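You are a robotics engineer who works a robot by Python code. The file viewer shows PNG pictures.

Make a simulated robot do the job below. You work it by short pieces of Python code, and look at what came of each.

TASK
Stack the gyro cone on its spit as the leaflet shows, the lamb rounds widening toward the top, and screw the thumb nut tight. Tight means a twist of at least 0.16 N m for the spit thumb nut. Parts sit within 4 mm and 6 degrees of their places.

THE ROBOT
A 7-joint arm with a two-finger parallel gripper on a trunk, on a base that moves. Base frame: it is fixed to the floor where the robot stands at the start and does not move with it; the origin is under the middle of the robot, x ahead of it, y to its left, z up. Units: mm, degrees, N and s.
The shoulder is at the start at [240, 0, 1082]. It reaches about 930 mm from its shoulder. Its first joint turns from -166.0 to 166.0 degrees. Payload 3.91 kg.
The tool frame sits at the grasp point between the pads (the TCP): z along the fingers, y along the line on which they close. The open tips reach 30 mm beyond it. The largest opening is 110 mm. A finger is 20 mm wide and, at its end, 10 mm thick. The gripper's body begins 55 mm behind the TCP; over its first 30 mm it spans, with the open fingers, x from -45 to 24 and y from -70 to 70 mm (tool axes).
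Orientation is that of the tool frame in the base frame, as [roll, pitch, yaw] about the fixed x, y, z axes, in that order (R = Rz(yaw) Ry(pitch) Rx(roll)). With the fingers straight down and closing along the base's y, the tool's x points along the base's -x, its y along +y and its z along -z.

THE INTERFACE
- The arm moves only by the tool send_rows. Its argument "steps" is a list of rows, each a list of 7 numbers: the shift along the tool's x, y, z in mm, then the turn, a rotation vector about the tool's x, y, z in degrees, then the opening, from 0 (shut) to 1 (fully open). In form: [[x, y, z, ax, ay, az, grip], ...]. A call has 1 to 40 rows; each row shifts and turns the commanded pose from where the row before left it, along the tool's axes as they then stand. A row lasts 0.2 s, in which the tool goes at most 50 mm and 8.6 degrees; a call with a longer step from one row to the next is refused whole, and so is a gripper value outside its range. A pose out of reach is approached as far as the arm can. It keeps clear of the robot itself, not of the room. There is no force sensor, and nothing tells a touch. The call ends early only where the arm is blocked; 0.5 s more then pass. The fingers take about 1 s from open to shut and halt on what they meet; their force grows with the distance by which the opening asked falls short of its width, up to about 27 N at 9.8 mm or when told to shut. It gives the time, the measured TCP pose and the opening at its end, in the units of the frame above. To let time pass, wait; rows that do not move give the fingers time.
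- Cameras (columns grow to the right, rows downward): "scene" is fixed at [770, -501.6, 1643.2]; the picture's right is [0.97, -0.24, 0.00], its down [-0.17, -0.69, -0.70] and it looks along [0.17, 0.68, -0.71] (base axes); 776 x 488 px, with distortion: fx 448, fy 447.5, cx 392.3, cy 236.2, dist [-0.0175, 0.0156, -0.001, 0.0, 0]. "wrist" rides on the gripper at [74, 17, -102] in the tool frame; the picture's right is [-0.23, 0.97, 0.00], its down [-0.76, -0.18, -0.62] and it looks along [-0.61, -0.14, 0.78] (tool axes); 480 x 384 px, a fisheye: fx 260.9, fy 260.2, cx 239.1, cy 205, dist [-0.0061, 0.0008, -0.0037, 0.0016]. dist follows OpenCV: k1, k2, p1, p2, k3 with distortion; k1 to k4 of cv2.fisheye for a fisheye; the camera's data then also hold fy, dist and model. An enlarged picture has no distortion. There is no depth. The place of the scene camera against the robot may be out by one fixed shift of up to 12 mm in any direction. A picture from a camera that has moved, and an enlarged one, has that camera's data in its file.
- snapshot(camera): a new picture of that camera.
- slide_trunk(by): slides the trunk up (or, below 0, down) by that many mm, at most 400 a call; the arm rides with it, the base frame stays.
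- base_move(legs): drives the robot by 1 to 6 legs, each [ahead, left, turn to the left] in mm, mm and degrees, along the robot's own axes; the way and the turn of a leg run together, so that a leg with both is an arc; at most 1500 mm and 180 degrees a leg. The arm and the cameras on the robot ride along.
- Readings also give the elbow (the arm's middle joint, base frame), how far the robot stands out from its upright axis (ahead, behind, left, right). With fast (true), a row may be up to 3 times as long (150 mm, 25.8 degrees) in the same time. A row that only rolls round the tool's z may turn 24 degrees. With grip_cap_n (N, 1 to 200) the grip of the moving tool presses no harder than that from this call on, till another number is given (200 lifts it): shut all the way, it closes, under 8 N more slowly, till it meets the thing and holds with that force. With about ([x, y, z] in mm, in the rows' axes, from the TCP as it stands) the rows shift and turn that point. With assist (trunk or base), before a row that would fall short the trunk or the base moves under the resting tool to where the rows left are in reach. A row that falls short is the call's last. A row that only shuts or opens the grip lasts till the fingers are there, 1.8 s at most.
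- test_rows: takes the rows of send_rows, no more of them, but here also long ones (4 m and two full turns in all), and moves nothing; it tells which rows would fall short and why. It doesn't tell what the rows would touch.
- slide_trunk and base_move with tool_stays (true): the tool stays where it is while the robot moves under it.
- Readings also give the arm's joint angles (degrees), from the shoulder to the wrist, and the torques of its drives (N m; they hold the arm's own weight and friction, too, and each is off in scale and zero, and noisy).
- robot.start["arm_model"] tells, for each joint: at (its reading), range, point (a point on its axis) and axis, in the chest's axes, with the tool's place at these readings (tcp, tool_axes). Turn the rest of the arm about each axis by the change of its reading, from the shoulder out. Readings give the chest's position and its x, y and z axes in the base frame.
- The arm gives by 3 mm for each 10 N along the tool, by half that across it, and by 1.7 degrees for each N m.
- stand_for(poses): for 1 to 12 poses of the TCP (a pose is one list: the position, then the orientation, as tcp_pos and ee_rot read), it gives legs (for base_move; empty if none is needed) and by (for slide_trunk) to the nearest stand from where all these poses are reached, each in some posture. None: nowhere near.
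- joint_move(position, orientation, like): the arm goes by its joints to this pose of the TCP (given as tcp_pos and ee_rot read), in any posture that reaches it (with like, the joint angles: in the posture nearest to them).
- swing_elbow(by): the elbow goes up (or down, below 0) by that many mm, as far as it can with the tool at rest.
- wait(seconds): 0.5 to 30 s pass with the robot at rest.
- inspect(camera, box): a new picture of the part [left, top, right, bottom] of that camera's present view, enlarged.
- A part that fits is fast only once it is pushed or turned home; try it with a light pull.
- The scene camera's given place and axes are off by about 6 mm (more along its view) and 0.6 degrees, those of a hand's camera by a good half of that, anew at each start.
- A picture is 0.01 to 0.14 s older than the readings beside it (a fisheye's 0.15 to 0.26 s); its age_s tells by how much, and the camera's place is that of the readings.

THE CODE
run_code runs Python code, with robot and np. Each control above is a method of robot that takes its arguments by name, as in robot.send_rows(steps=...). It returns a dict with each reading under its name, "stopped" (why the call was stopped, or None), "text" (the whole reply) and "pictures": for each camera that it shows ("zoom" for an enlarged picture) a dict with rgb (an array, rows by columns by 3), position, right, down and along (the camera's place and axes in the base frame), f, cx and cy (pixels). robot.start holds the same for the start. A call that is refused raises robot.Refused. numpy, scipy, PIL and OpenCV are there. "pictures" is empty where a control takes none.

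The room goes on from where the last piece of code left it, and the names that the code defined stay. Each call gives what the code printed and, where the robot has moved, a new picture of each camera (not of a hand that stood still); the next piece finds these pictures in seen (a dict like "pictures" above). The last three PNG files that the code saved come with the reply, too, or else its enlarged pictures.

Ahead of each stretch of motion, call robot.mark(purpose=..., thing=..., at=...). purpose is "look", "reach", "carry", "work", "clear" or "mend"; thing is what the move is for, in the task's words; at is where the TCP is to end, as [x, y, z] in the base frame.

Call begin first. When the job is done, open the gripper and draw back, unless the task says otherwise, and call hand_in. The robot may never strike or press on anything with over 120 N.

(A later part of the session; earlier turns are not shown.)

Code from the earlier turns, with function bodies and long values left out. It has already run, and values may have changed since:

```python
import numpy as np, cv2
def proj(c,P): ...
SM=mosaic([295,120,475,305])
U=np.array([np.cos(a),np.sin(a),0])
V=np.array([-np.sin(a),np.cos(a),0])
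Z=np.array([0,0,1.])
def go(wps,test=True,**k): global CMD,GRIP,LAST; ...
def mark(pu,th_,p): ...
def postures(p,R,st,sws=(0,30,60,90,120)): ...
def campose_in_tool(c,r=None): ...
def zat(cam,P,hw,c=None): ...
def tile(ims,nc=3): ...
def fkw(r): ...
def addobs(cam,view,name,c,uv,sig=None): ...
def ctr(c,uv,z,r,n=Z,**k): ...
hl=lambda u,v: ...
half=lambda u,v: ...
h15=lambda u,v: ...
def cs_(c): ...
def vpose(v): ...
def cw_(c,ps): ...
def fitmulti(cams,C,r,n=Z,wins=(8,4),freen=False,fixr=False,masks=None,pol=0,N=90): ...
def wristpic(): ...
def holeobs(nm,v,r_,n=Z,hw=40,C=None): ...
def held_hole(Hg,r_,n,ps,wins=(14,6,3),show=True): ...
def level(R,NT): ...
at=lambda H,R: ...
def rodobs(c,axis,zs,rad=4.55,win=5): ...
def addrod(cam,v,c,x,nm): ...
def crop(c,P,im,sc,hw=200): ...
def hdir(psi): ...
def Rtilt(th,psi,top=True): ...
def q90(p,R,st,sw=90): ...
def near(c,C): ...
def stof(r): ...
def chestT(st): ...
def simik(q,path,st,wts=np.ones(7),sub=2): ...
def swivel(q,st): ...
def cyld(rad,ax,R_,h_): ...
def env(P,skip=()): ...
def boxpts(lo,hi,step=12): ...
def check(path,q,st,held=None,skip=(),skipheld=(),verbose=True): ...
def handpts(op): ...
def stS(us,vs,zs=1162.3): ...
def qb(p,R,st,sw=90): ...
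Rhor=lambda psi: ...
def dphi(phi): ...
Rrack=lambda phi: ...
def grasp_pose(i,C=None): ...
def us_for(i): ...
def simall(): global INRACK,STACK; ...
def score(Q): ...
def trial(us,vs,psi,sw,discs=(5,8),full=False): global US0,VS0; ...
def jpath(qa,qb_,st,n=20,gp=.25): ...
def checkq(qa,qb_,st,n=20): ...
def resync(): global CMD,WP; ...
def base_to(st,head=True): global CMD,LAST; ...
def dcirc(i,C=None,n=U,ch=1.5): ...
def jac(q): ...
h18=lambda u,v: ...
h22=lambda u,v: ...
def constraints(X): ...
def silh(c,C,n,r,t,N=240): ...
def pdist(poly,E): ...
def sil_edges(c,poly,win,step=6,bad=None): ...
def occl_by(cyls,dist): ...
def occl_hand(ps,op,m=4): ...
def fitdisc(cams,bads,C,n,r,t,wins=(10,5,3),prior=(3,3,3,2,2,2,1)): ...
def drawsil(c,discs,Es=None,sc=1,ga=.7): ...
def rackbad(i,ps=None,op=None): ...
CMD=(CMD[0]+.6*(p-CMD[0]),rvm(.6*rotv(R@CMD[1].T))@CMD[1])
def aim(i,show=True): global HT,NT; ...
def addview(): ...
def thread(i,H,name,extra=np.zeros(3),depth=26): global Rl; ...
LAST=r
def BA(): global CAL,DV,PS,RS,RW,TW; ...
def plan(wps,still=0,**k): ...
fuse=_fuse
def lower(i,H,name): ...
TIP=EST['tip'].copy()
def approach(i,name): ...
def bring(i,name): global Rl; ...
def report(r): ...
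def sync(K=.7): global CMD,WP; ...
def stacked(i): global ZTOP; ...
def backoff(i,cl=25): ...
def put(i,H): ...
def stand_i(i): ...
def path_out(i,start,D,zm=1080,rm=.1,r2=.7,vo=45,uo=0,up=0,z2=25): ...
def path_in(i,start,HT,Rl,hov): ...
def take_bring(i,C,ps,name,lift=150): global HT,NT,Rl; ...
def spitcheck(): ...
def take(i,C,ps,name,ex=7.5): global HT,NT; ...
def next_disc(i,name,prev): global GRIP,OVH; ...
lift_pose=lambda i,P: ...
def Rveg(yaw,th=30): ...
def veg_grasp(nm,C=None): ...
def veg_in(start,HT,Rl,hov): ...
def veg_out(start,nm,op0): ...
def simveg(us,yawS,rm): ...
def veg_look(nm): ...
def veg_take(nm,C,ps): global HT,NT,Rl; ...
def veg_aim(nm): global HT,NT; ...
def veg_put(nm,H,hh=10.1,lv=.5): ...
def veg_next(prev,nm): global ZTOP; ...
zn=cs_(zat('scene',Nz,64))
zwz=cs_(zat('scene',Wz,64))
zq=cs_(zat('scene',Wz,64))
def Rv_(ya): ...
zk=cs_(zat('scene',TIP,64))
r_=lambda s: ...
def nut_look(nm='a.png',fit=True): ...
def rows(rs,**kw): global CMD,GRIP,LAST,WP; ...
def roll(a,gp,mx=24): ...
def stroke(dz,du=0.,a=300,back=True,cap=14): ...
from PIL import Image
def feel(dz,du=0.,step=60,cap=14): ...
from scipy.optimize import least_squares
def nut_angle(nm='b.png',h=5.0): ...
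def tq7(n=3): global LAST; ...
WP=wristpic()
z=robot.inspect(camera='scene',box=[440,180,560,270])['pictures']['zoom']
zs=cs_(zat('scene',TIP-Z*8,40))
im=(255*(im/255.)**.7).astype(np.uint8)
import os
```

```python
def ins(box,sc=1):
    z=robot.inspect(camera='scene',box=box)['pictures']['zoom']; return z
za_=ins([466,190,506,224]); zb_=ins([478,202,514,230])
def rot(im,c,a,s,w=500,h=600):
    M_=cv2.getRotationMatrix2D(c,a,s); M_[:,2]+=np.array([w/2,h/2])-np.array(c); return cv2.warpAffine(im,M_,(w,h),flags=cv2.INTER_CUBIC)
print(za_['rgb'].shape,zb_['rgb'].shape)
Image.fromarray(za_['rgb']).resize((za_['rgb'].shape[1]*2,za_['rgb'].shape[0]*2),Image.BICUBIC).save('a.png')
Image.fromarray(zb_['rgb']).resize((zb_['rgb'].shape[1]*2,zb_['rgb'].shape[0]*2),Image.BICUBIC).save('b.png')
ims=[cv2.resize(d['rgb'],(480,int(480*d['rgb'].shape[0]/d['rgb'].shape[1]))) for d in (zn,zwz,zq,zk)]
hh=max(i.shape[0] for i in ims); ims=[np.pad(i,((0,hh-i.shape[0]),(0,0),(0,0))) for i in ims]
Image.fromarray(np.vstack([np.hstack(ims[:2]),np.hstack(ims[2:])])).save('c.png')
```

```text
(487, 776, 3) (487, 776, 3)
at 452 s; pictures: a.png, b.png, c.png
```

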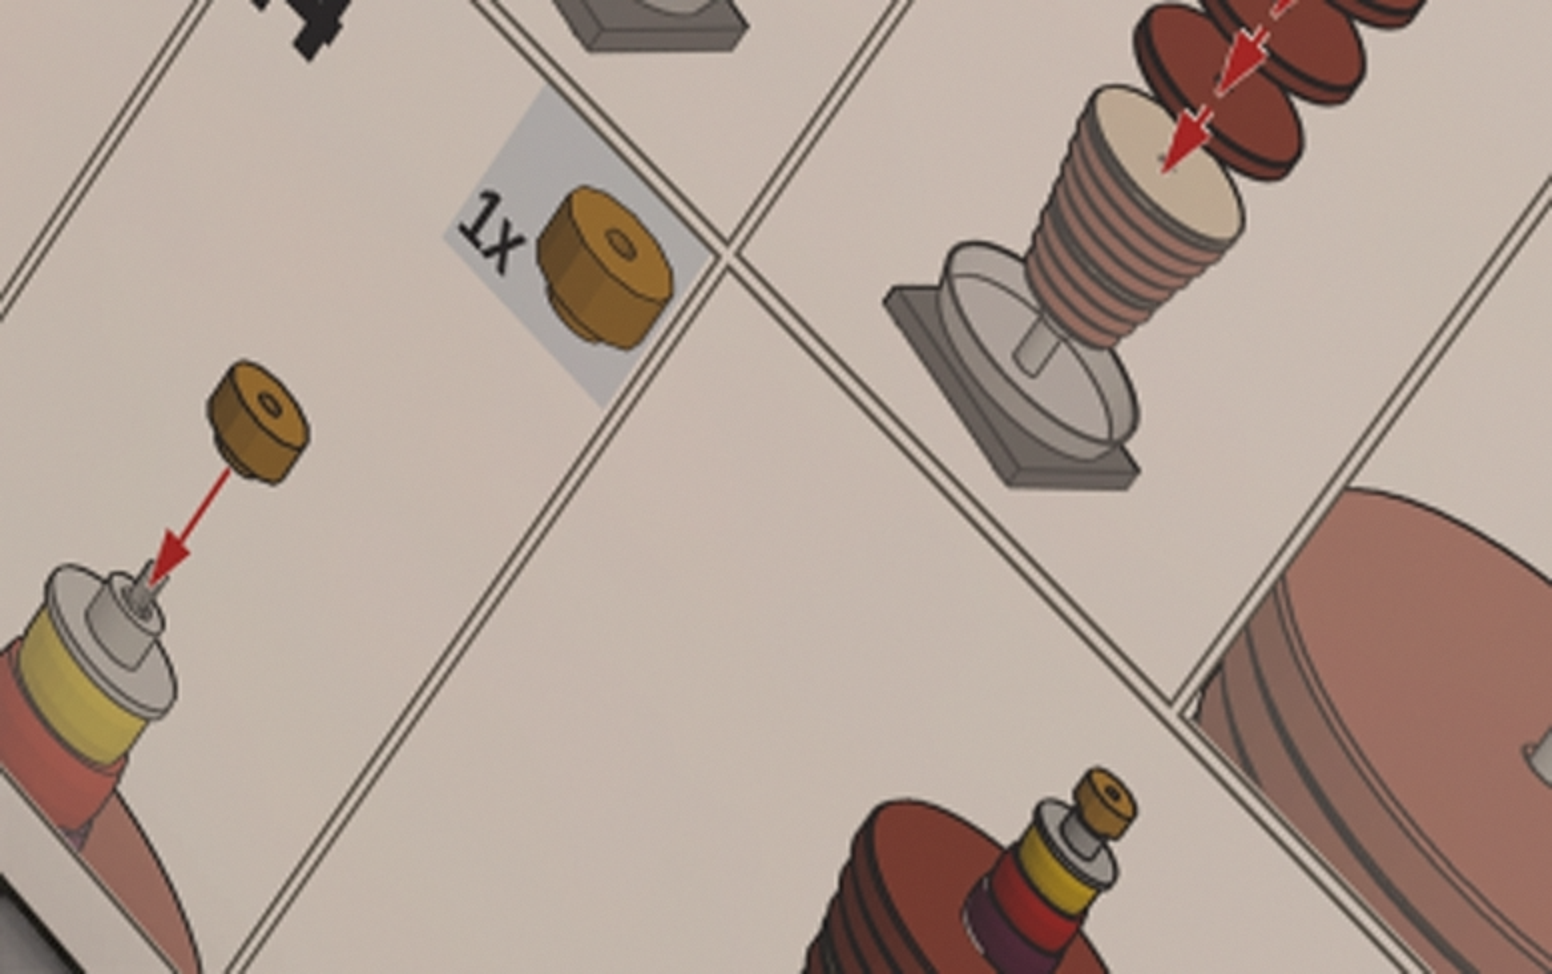

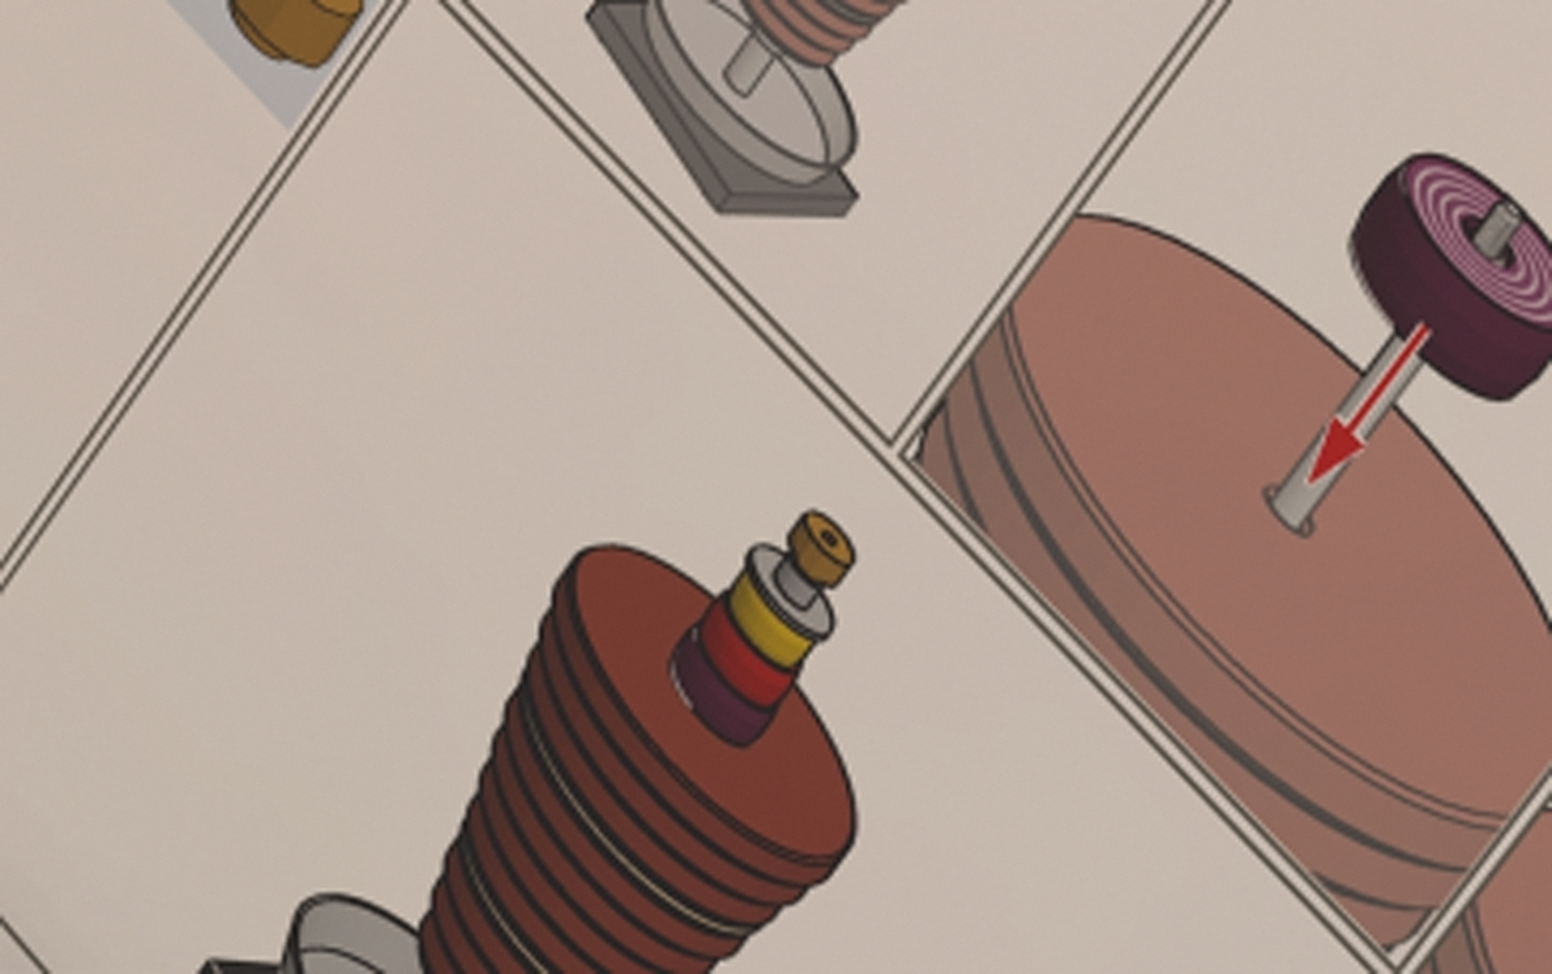

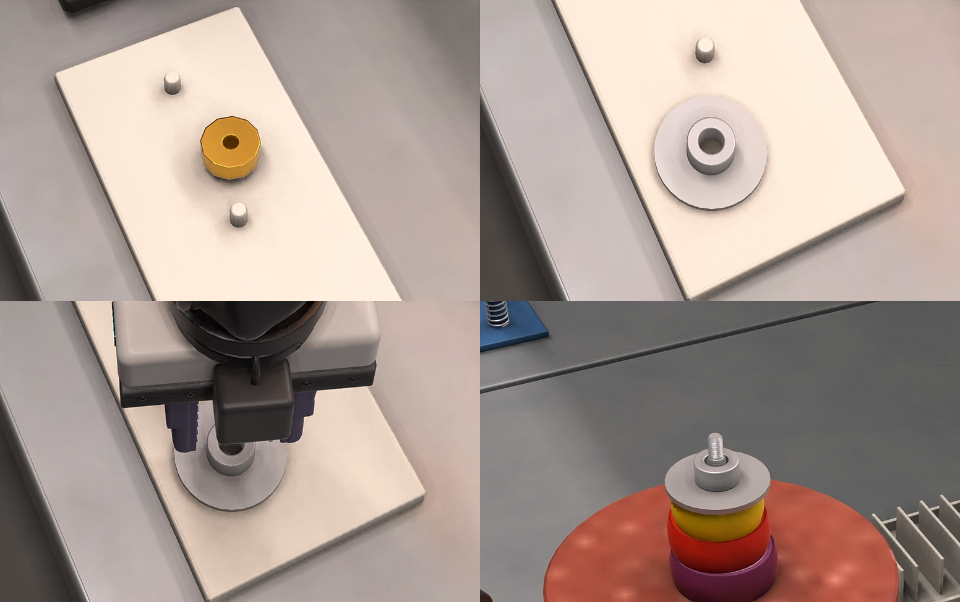

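```python
p,R=CMD
wp=[(p+Z*32,R,0.5),(p+Z*42-U*60-V*15,R,0.6),(p+Z*42-U*170-V*50,R,0.6)]
try: print(check(plan(wp),LAST['joint angles'],stof(LAST)))
except Exception as e: print('err',e)
```

```text
   n 7 marg [69.  3. 57. 44. 39. 13. 11.] |J6|min 98.0 step 11.0 sw 107 q [ -95.  121.   72.  103. -125.  -98. -161.] {'arm': (98, 'spit', 0), 'body': (85, 'spit', 0), 'fing': (0, 'spit', 0)}
(array([ -95.31,  121.36,   71.67,  103.46, -124.92,  -97.92, -161.2 ]), array([68.69,  2.64, 57.32, 43.54, 39.08, 13.24, 10.8 ]), {'arm': (98, 'spit', 0), 'body': (85, 'spit', 0), 'fing': (0, 'spit', 0)})
at 452 s; pictures: none, as the robot has not moved
```

```python
p,R=CMD
wp=[(p+Z*32,R,0.5),(p+Z*42-U*60-V*15,R,0.7),(p+Z*42-U*170-V*50,R,0.8)]
mark('clear','spit thumb nut',wp[-1][0])
rows([[0,0,0,0,0,0,0.45]])
go(wp,still=1)
WP=wristpic()
zs=cs_(zat('scene',TIP-Z*8,40)); im=zs['rgb'][60:400,210:530]; im=(255*(im/255.)**.7).astype(np.uint8); Image.fromarray(im).resize((960,1020),Image.BICUBIC).save('b.png')
z2=cs_(zat('scene',np.array([*TIP[:2],990.]),130)); Image.fromarray(z2['rgb']).resize((1552,974),Image.BICUBIC).save('c.png')
```

```text
t 452.6  top [0.2 0.1 2.8] cmd [ 0.1 -0.   3.9] rot [-0.1  0.1  0.3] J7 -146.6 open 50.0 tq [-0.08, 12.14, -8.18, -1.83, 0.04, 0.0, -0.11]
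t 454.7  uvz [ 736.4    8.4 1223.7] err [-0.5  0.4 -1.2] [-0.1  0.   0.1] open 87.6 q [ -91  112   66  104 -118 -106 -167]
at 455 s; pictures: scene, wrist, b.png, c.png
```

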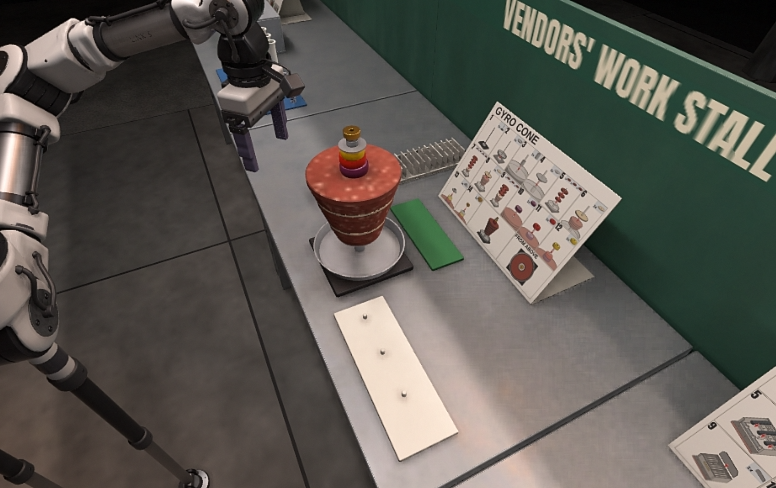

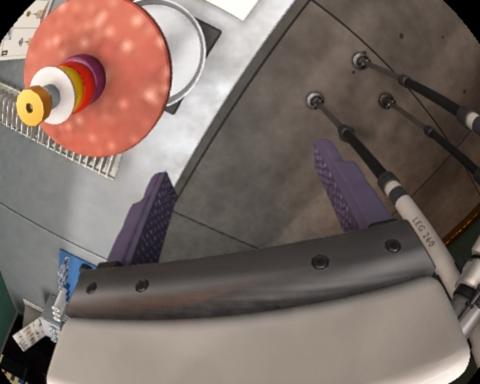

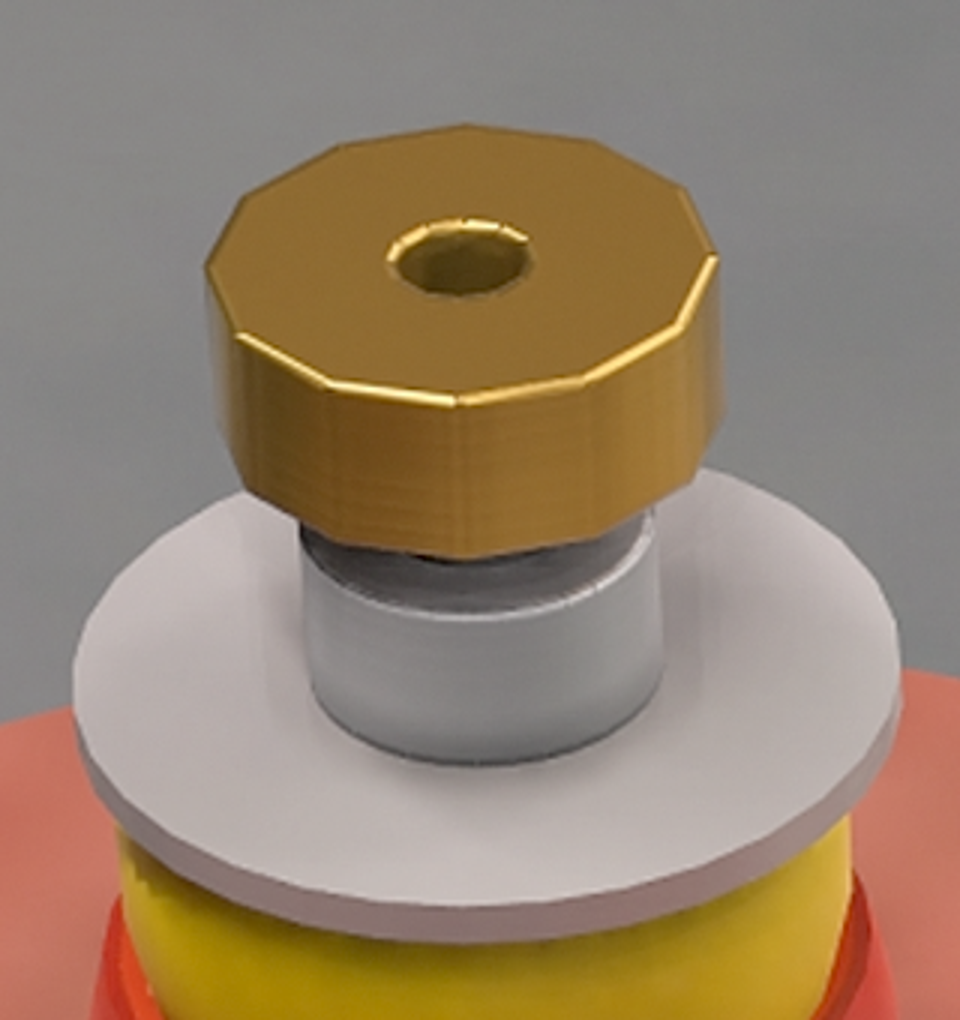

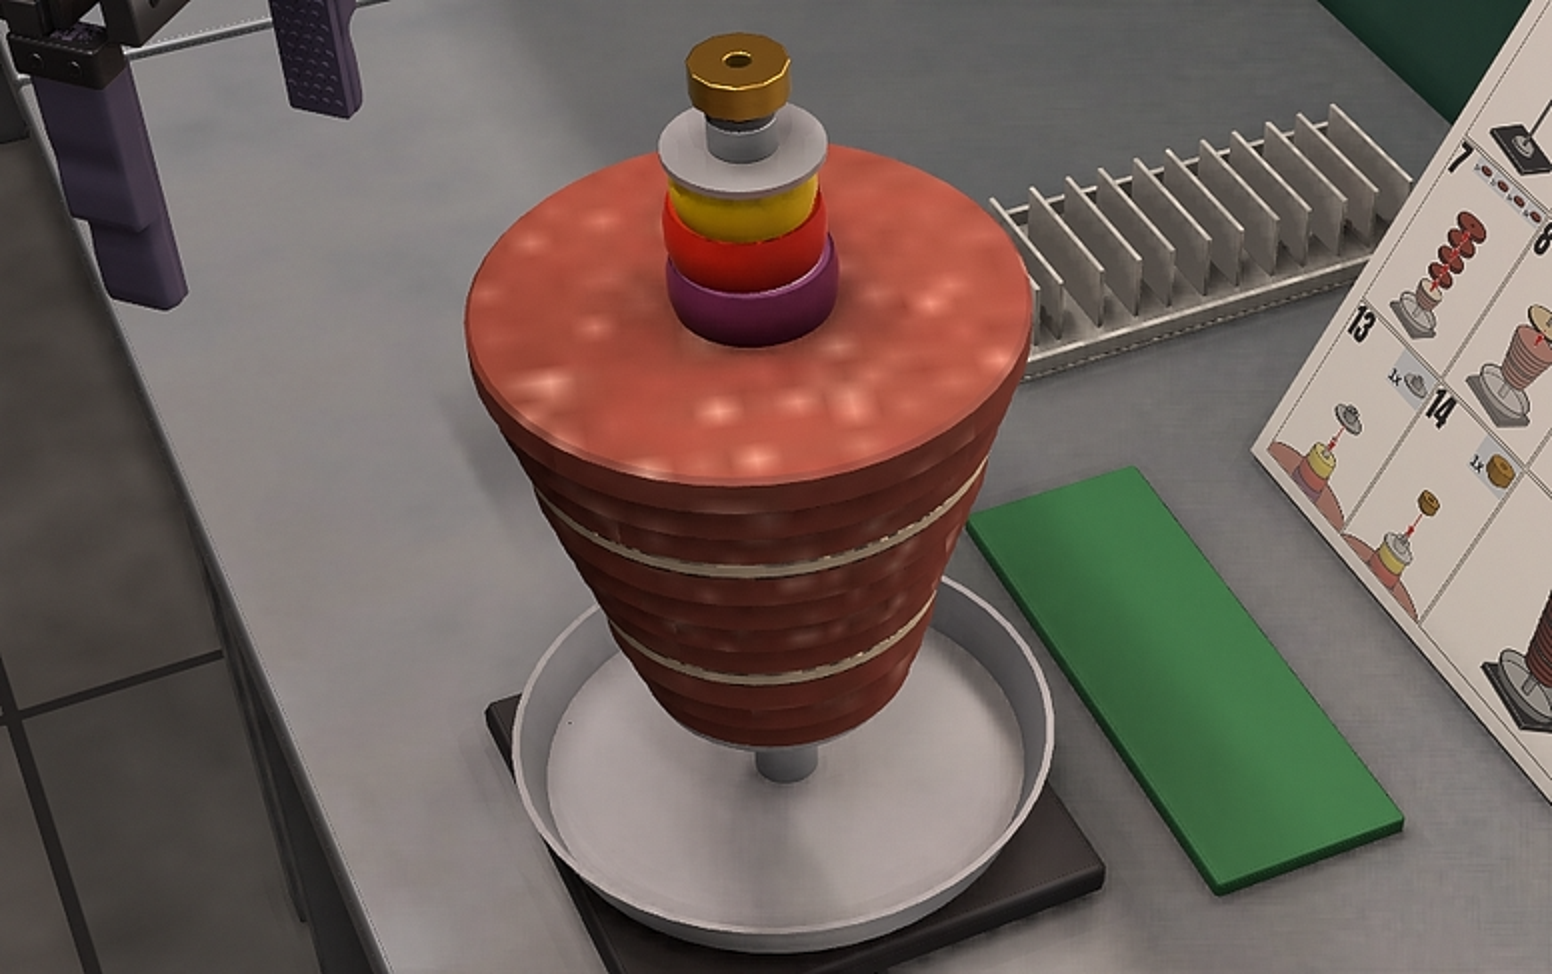

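Request:
hand_in()

```text
Handed in.
```

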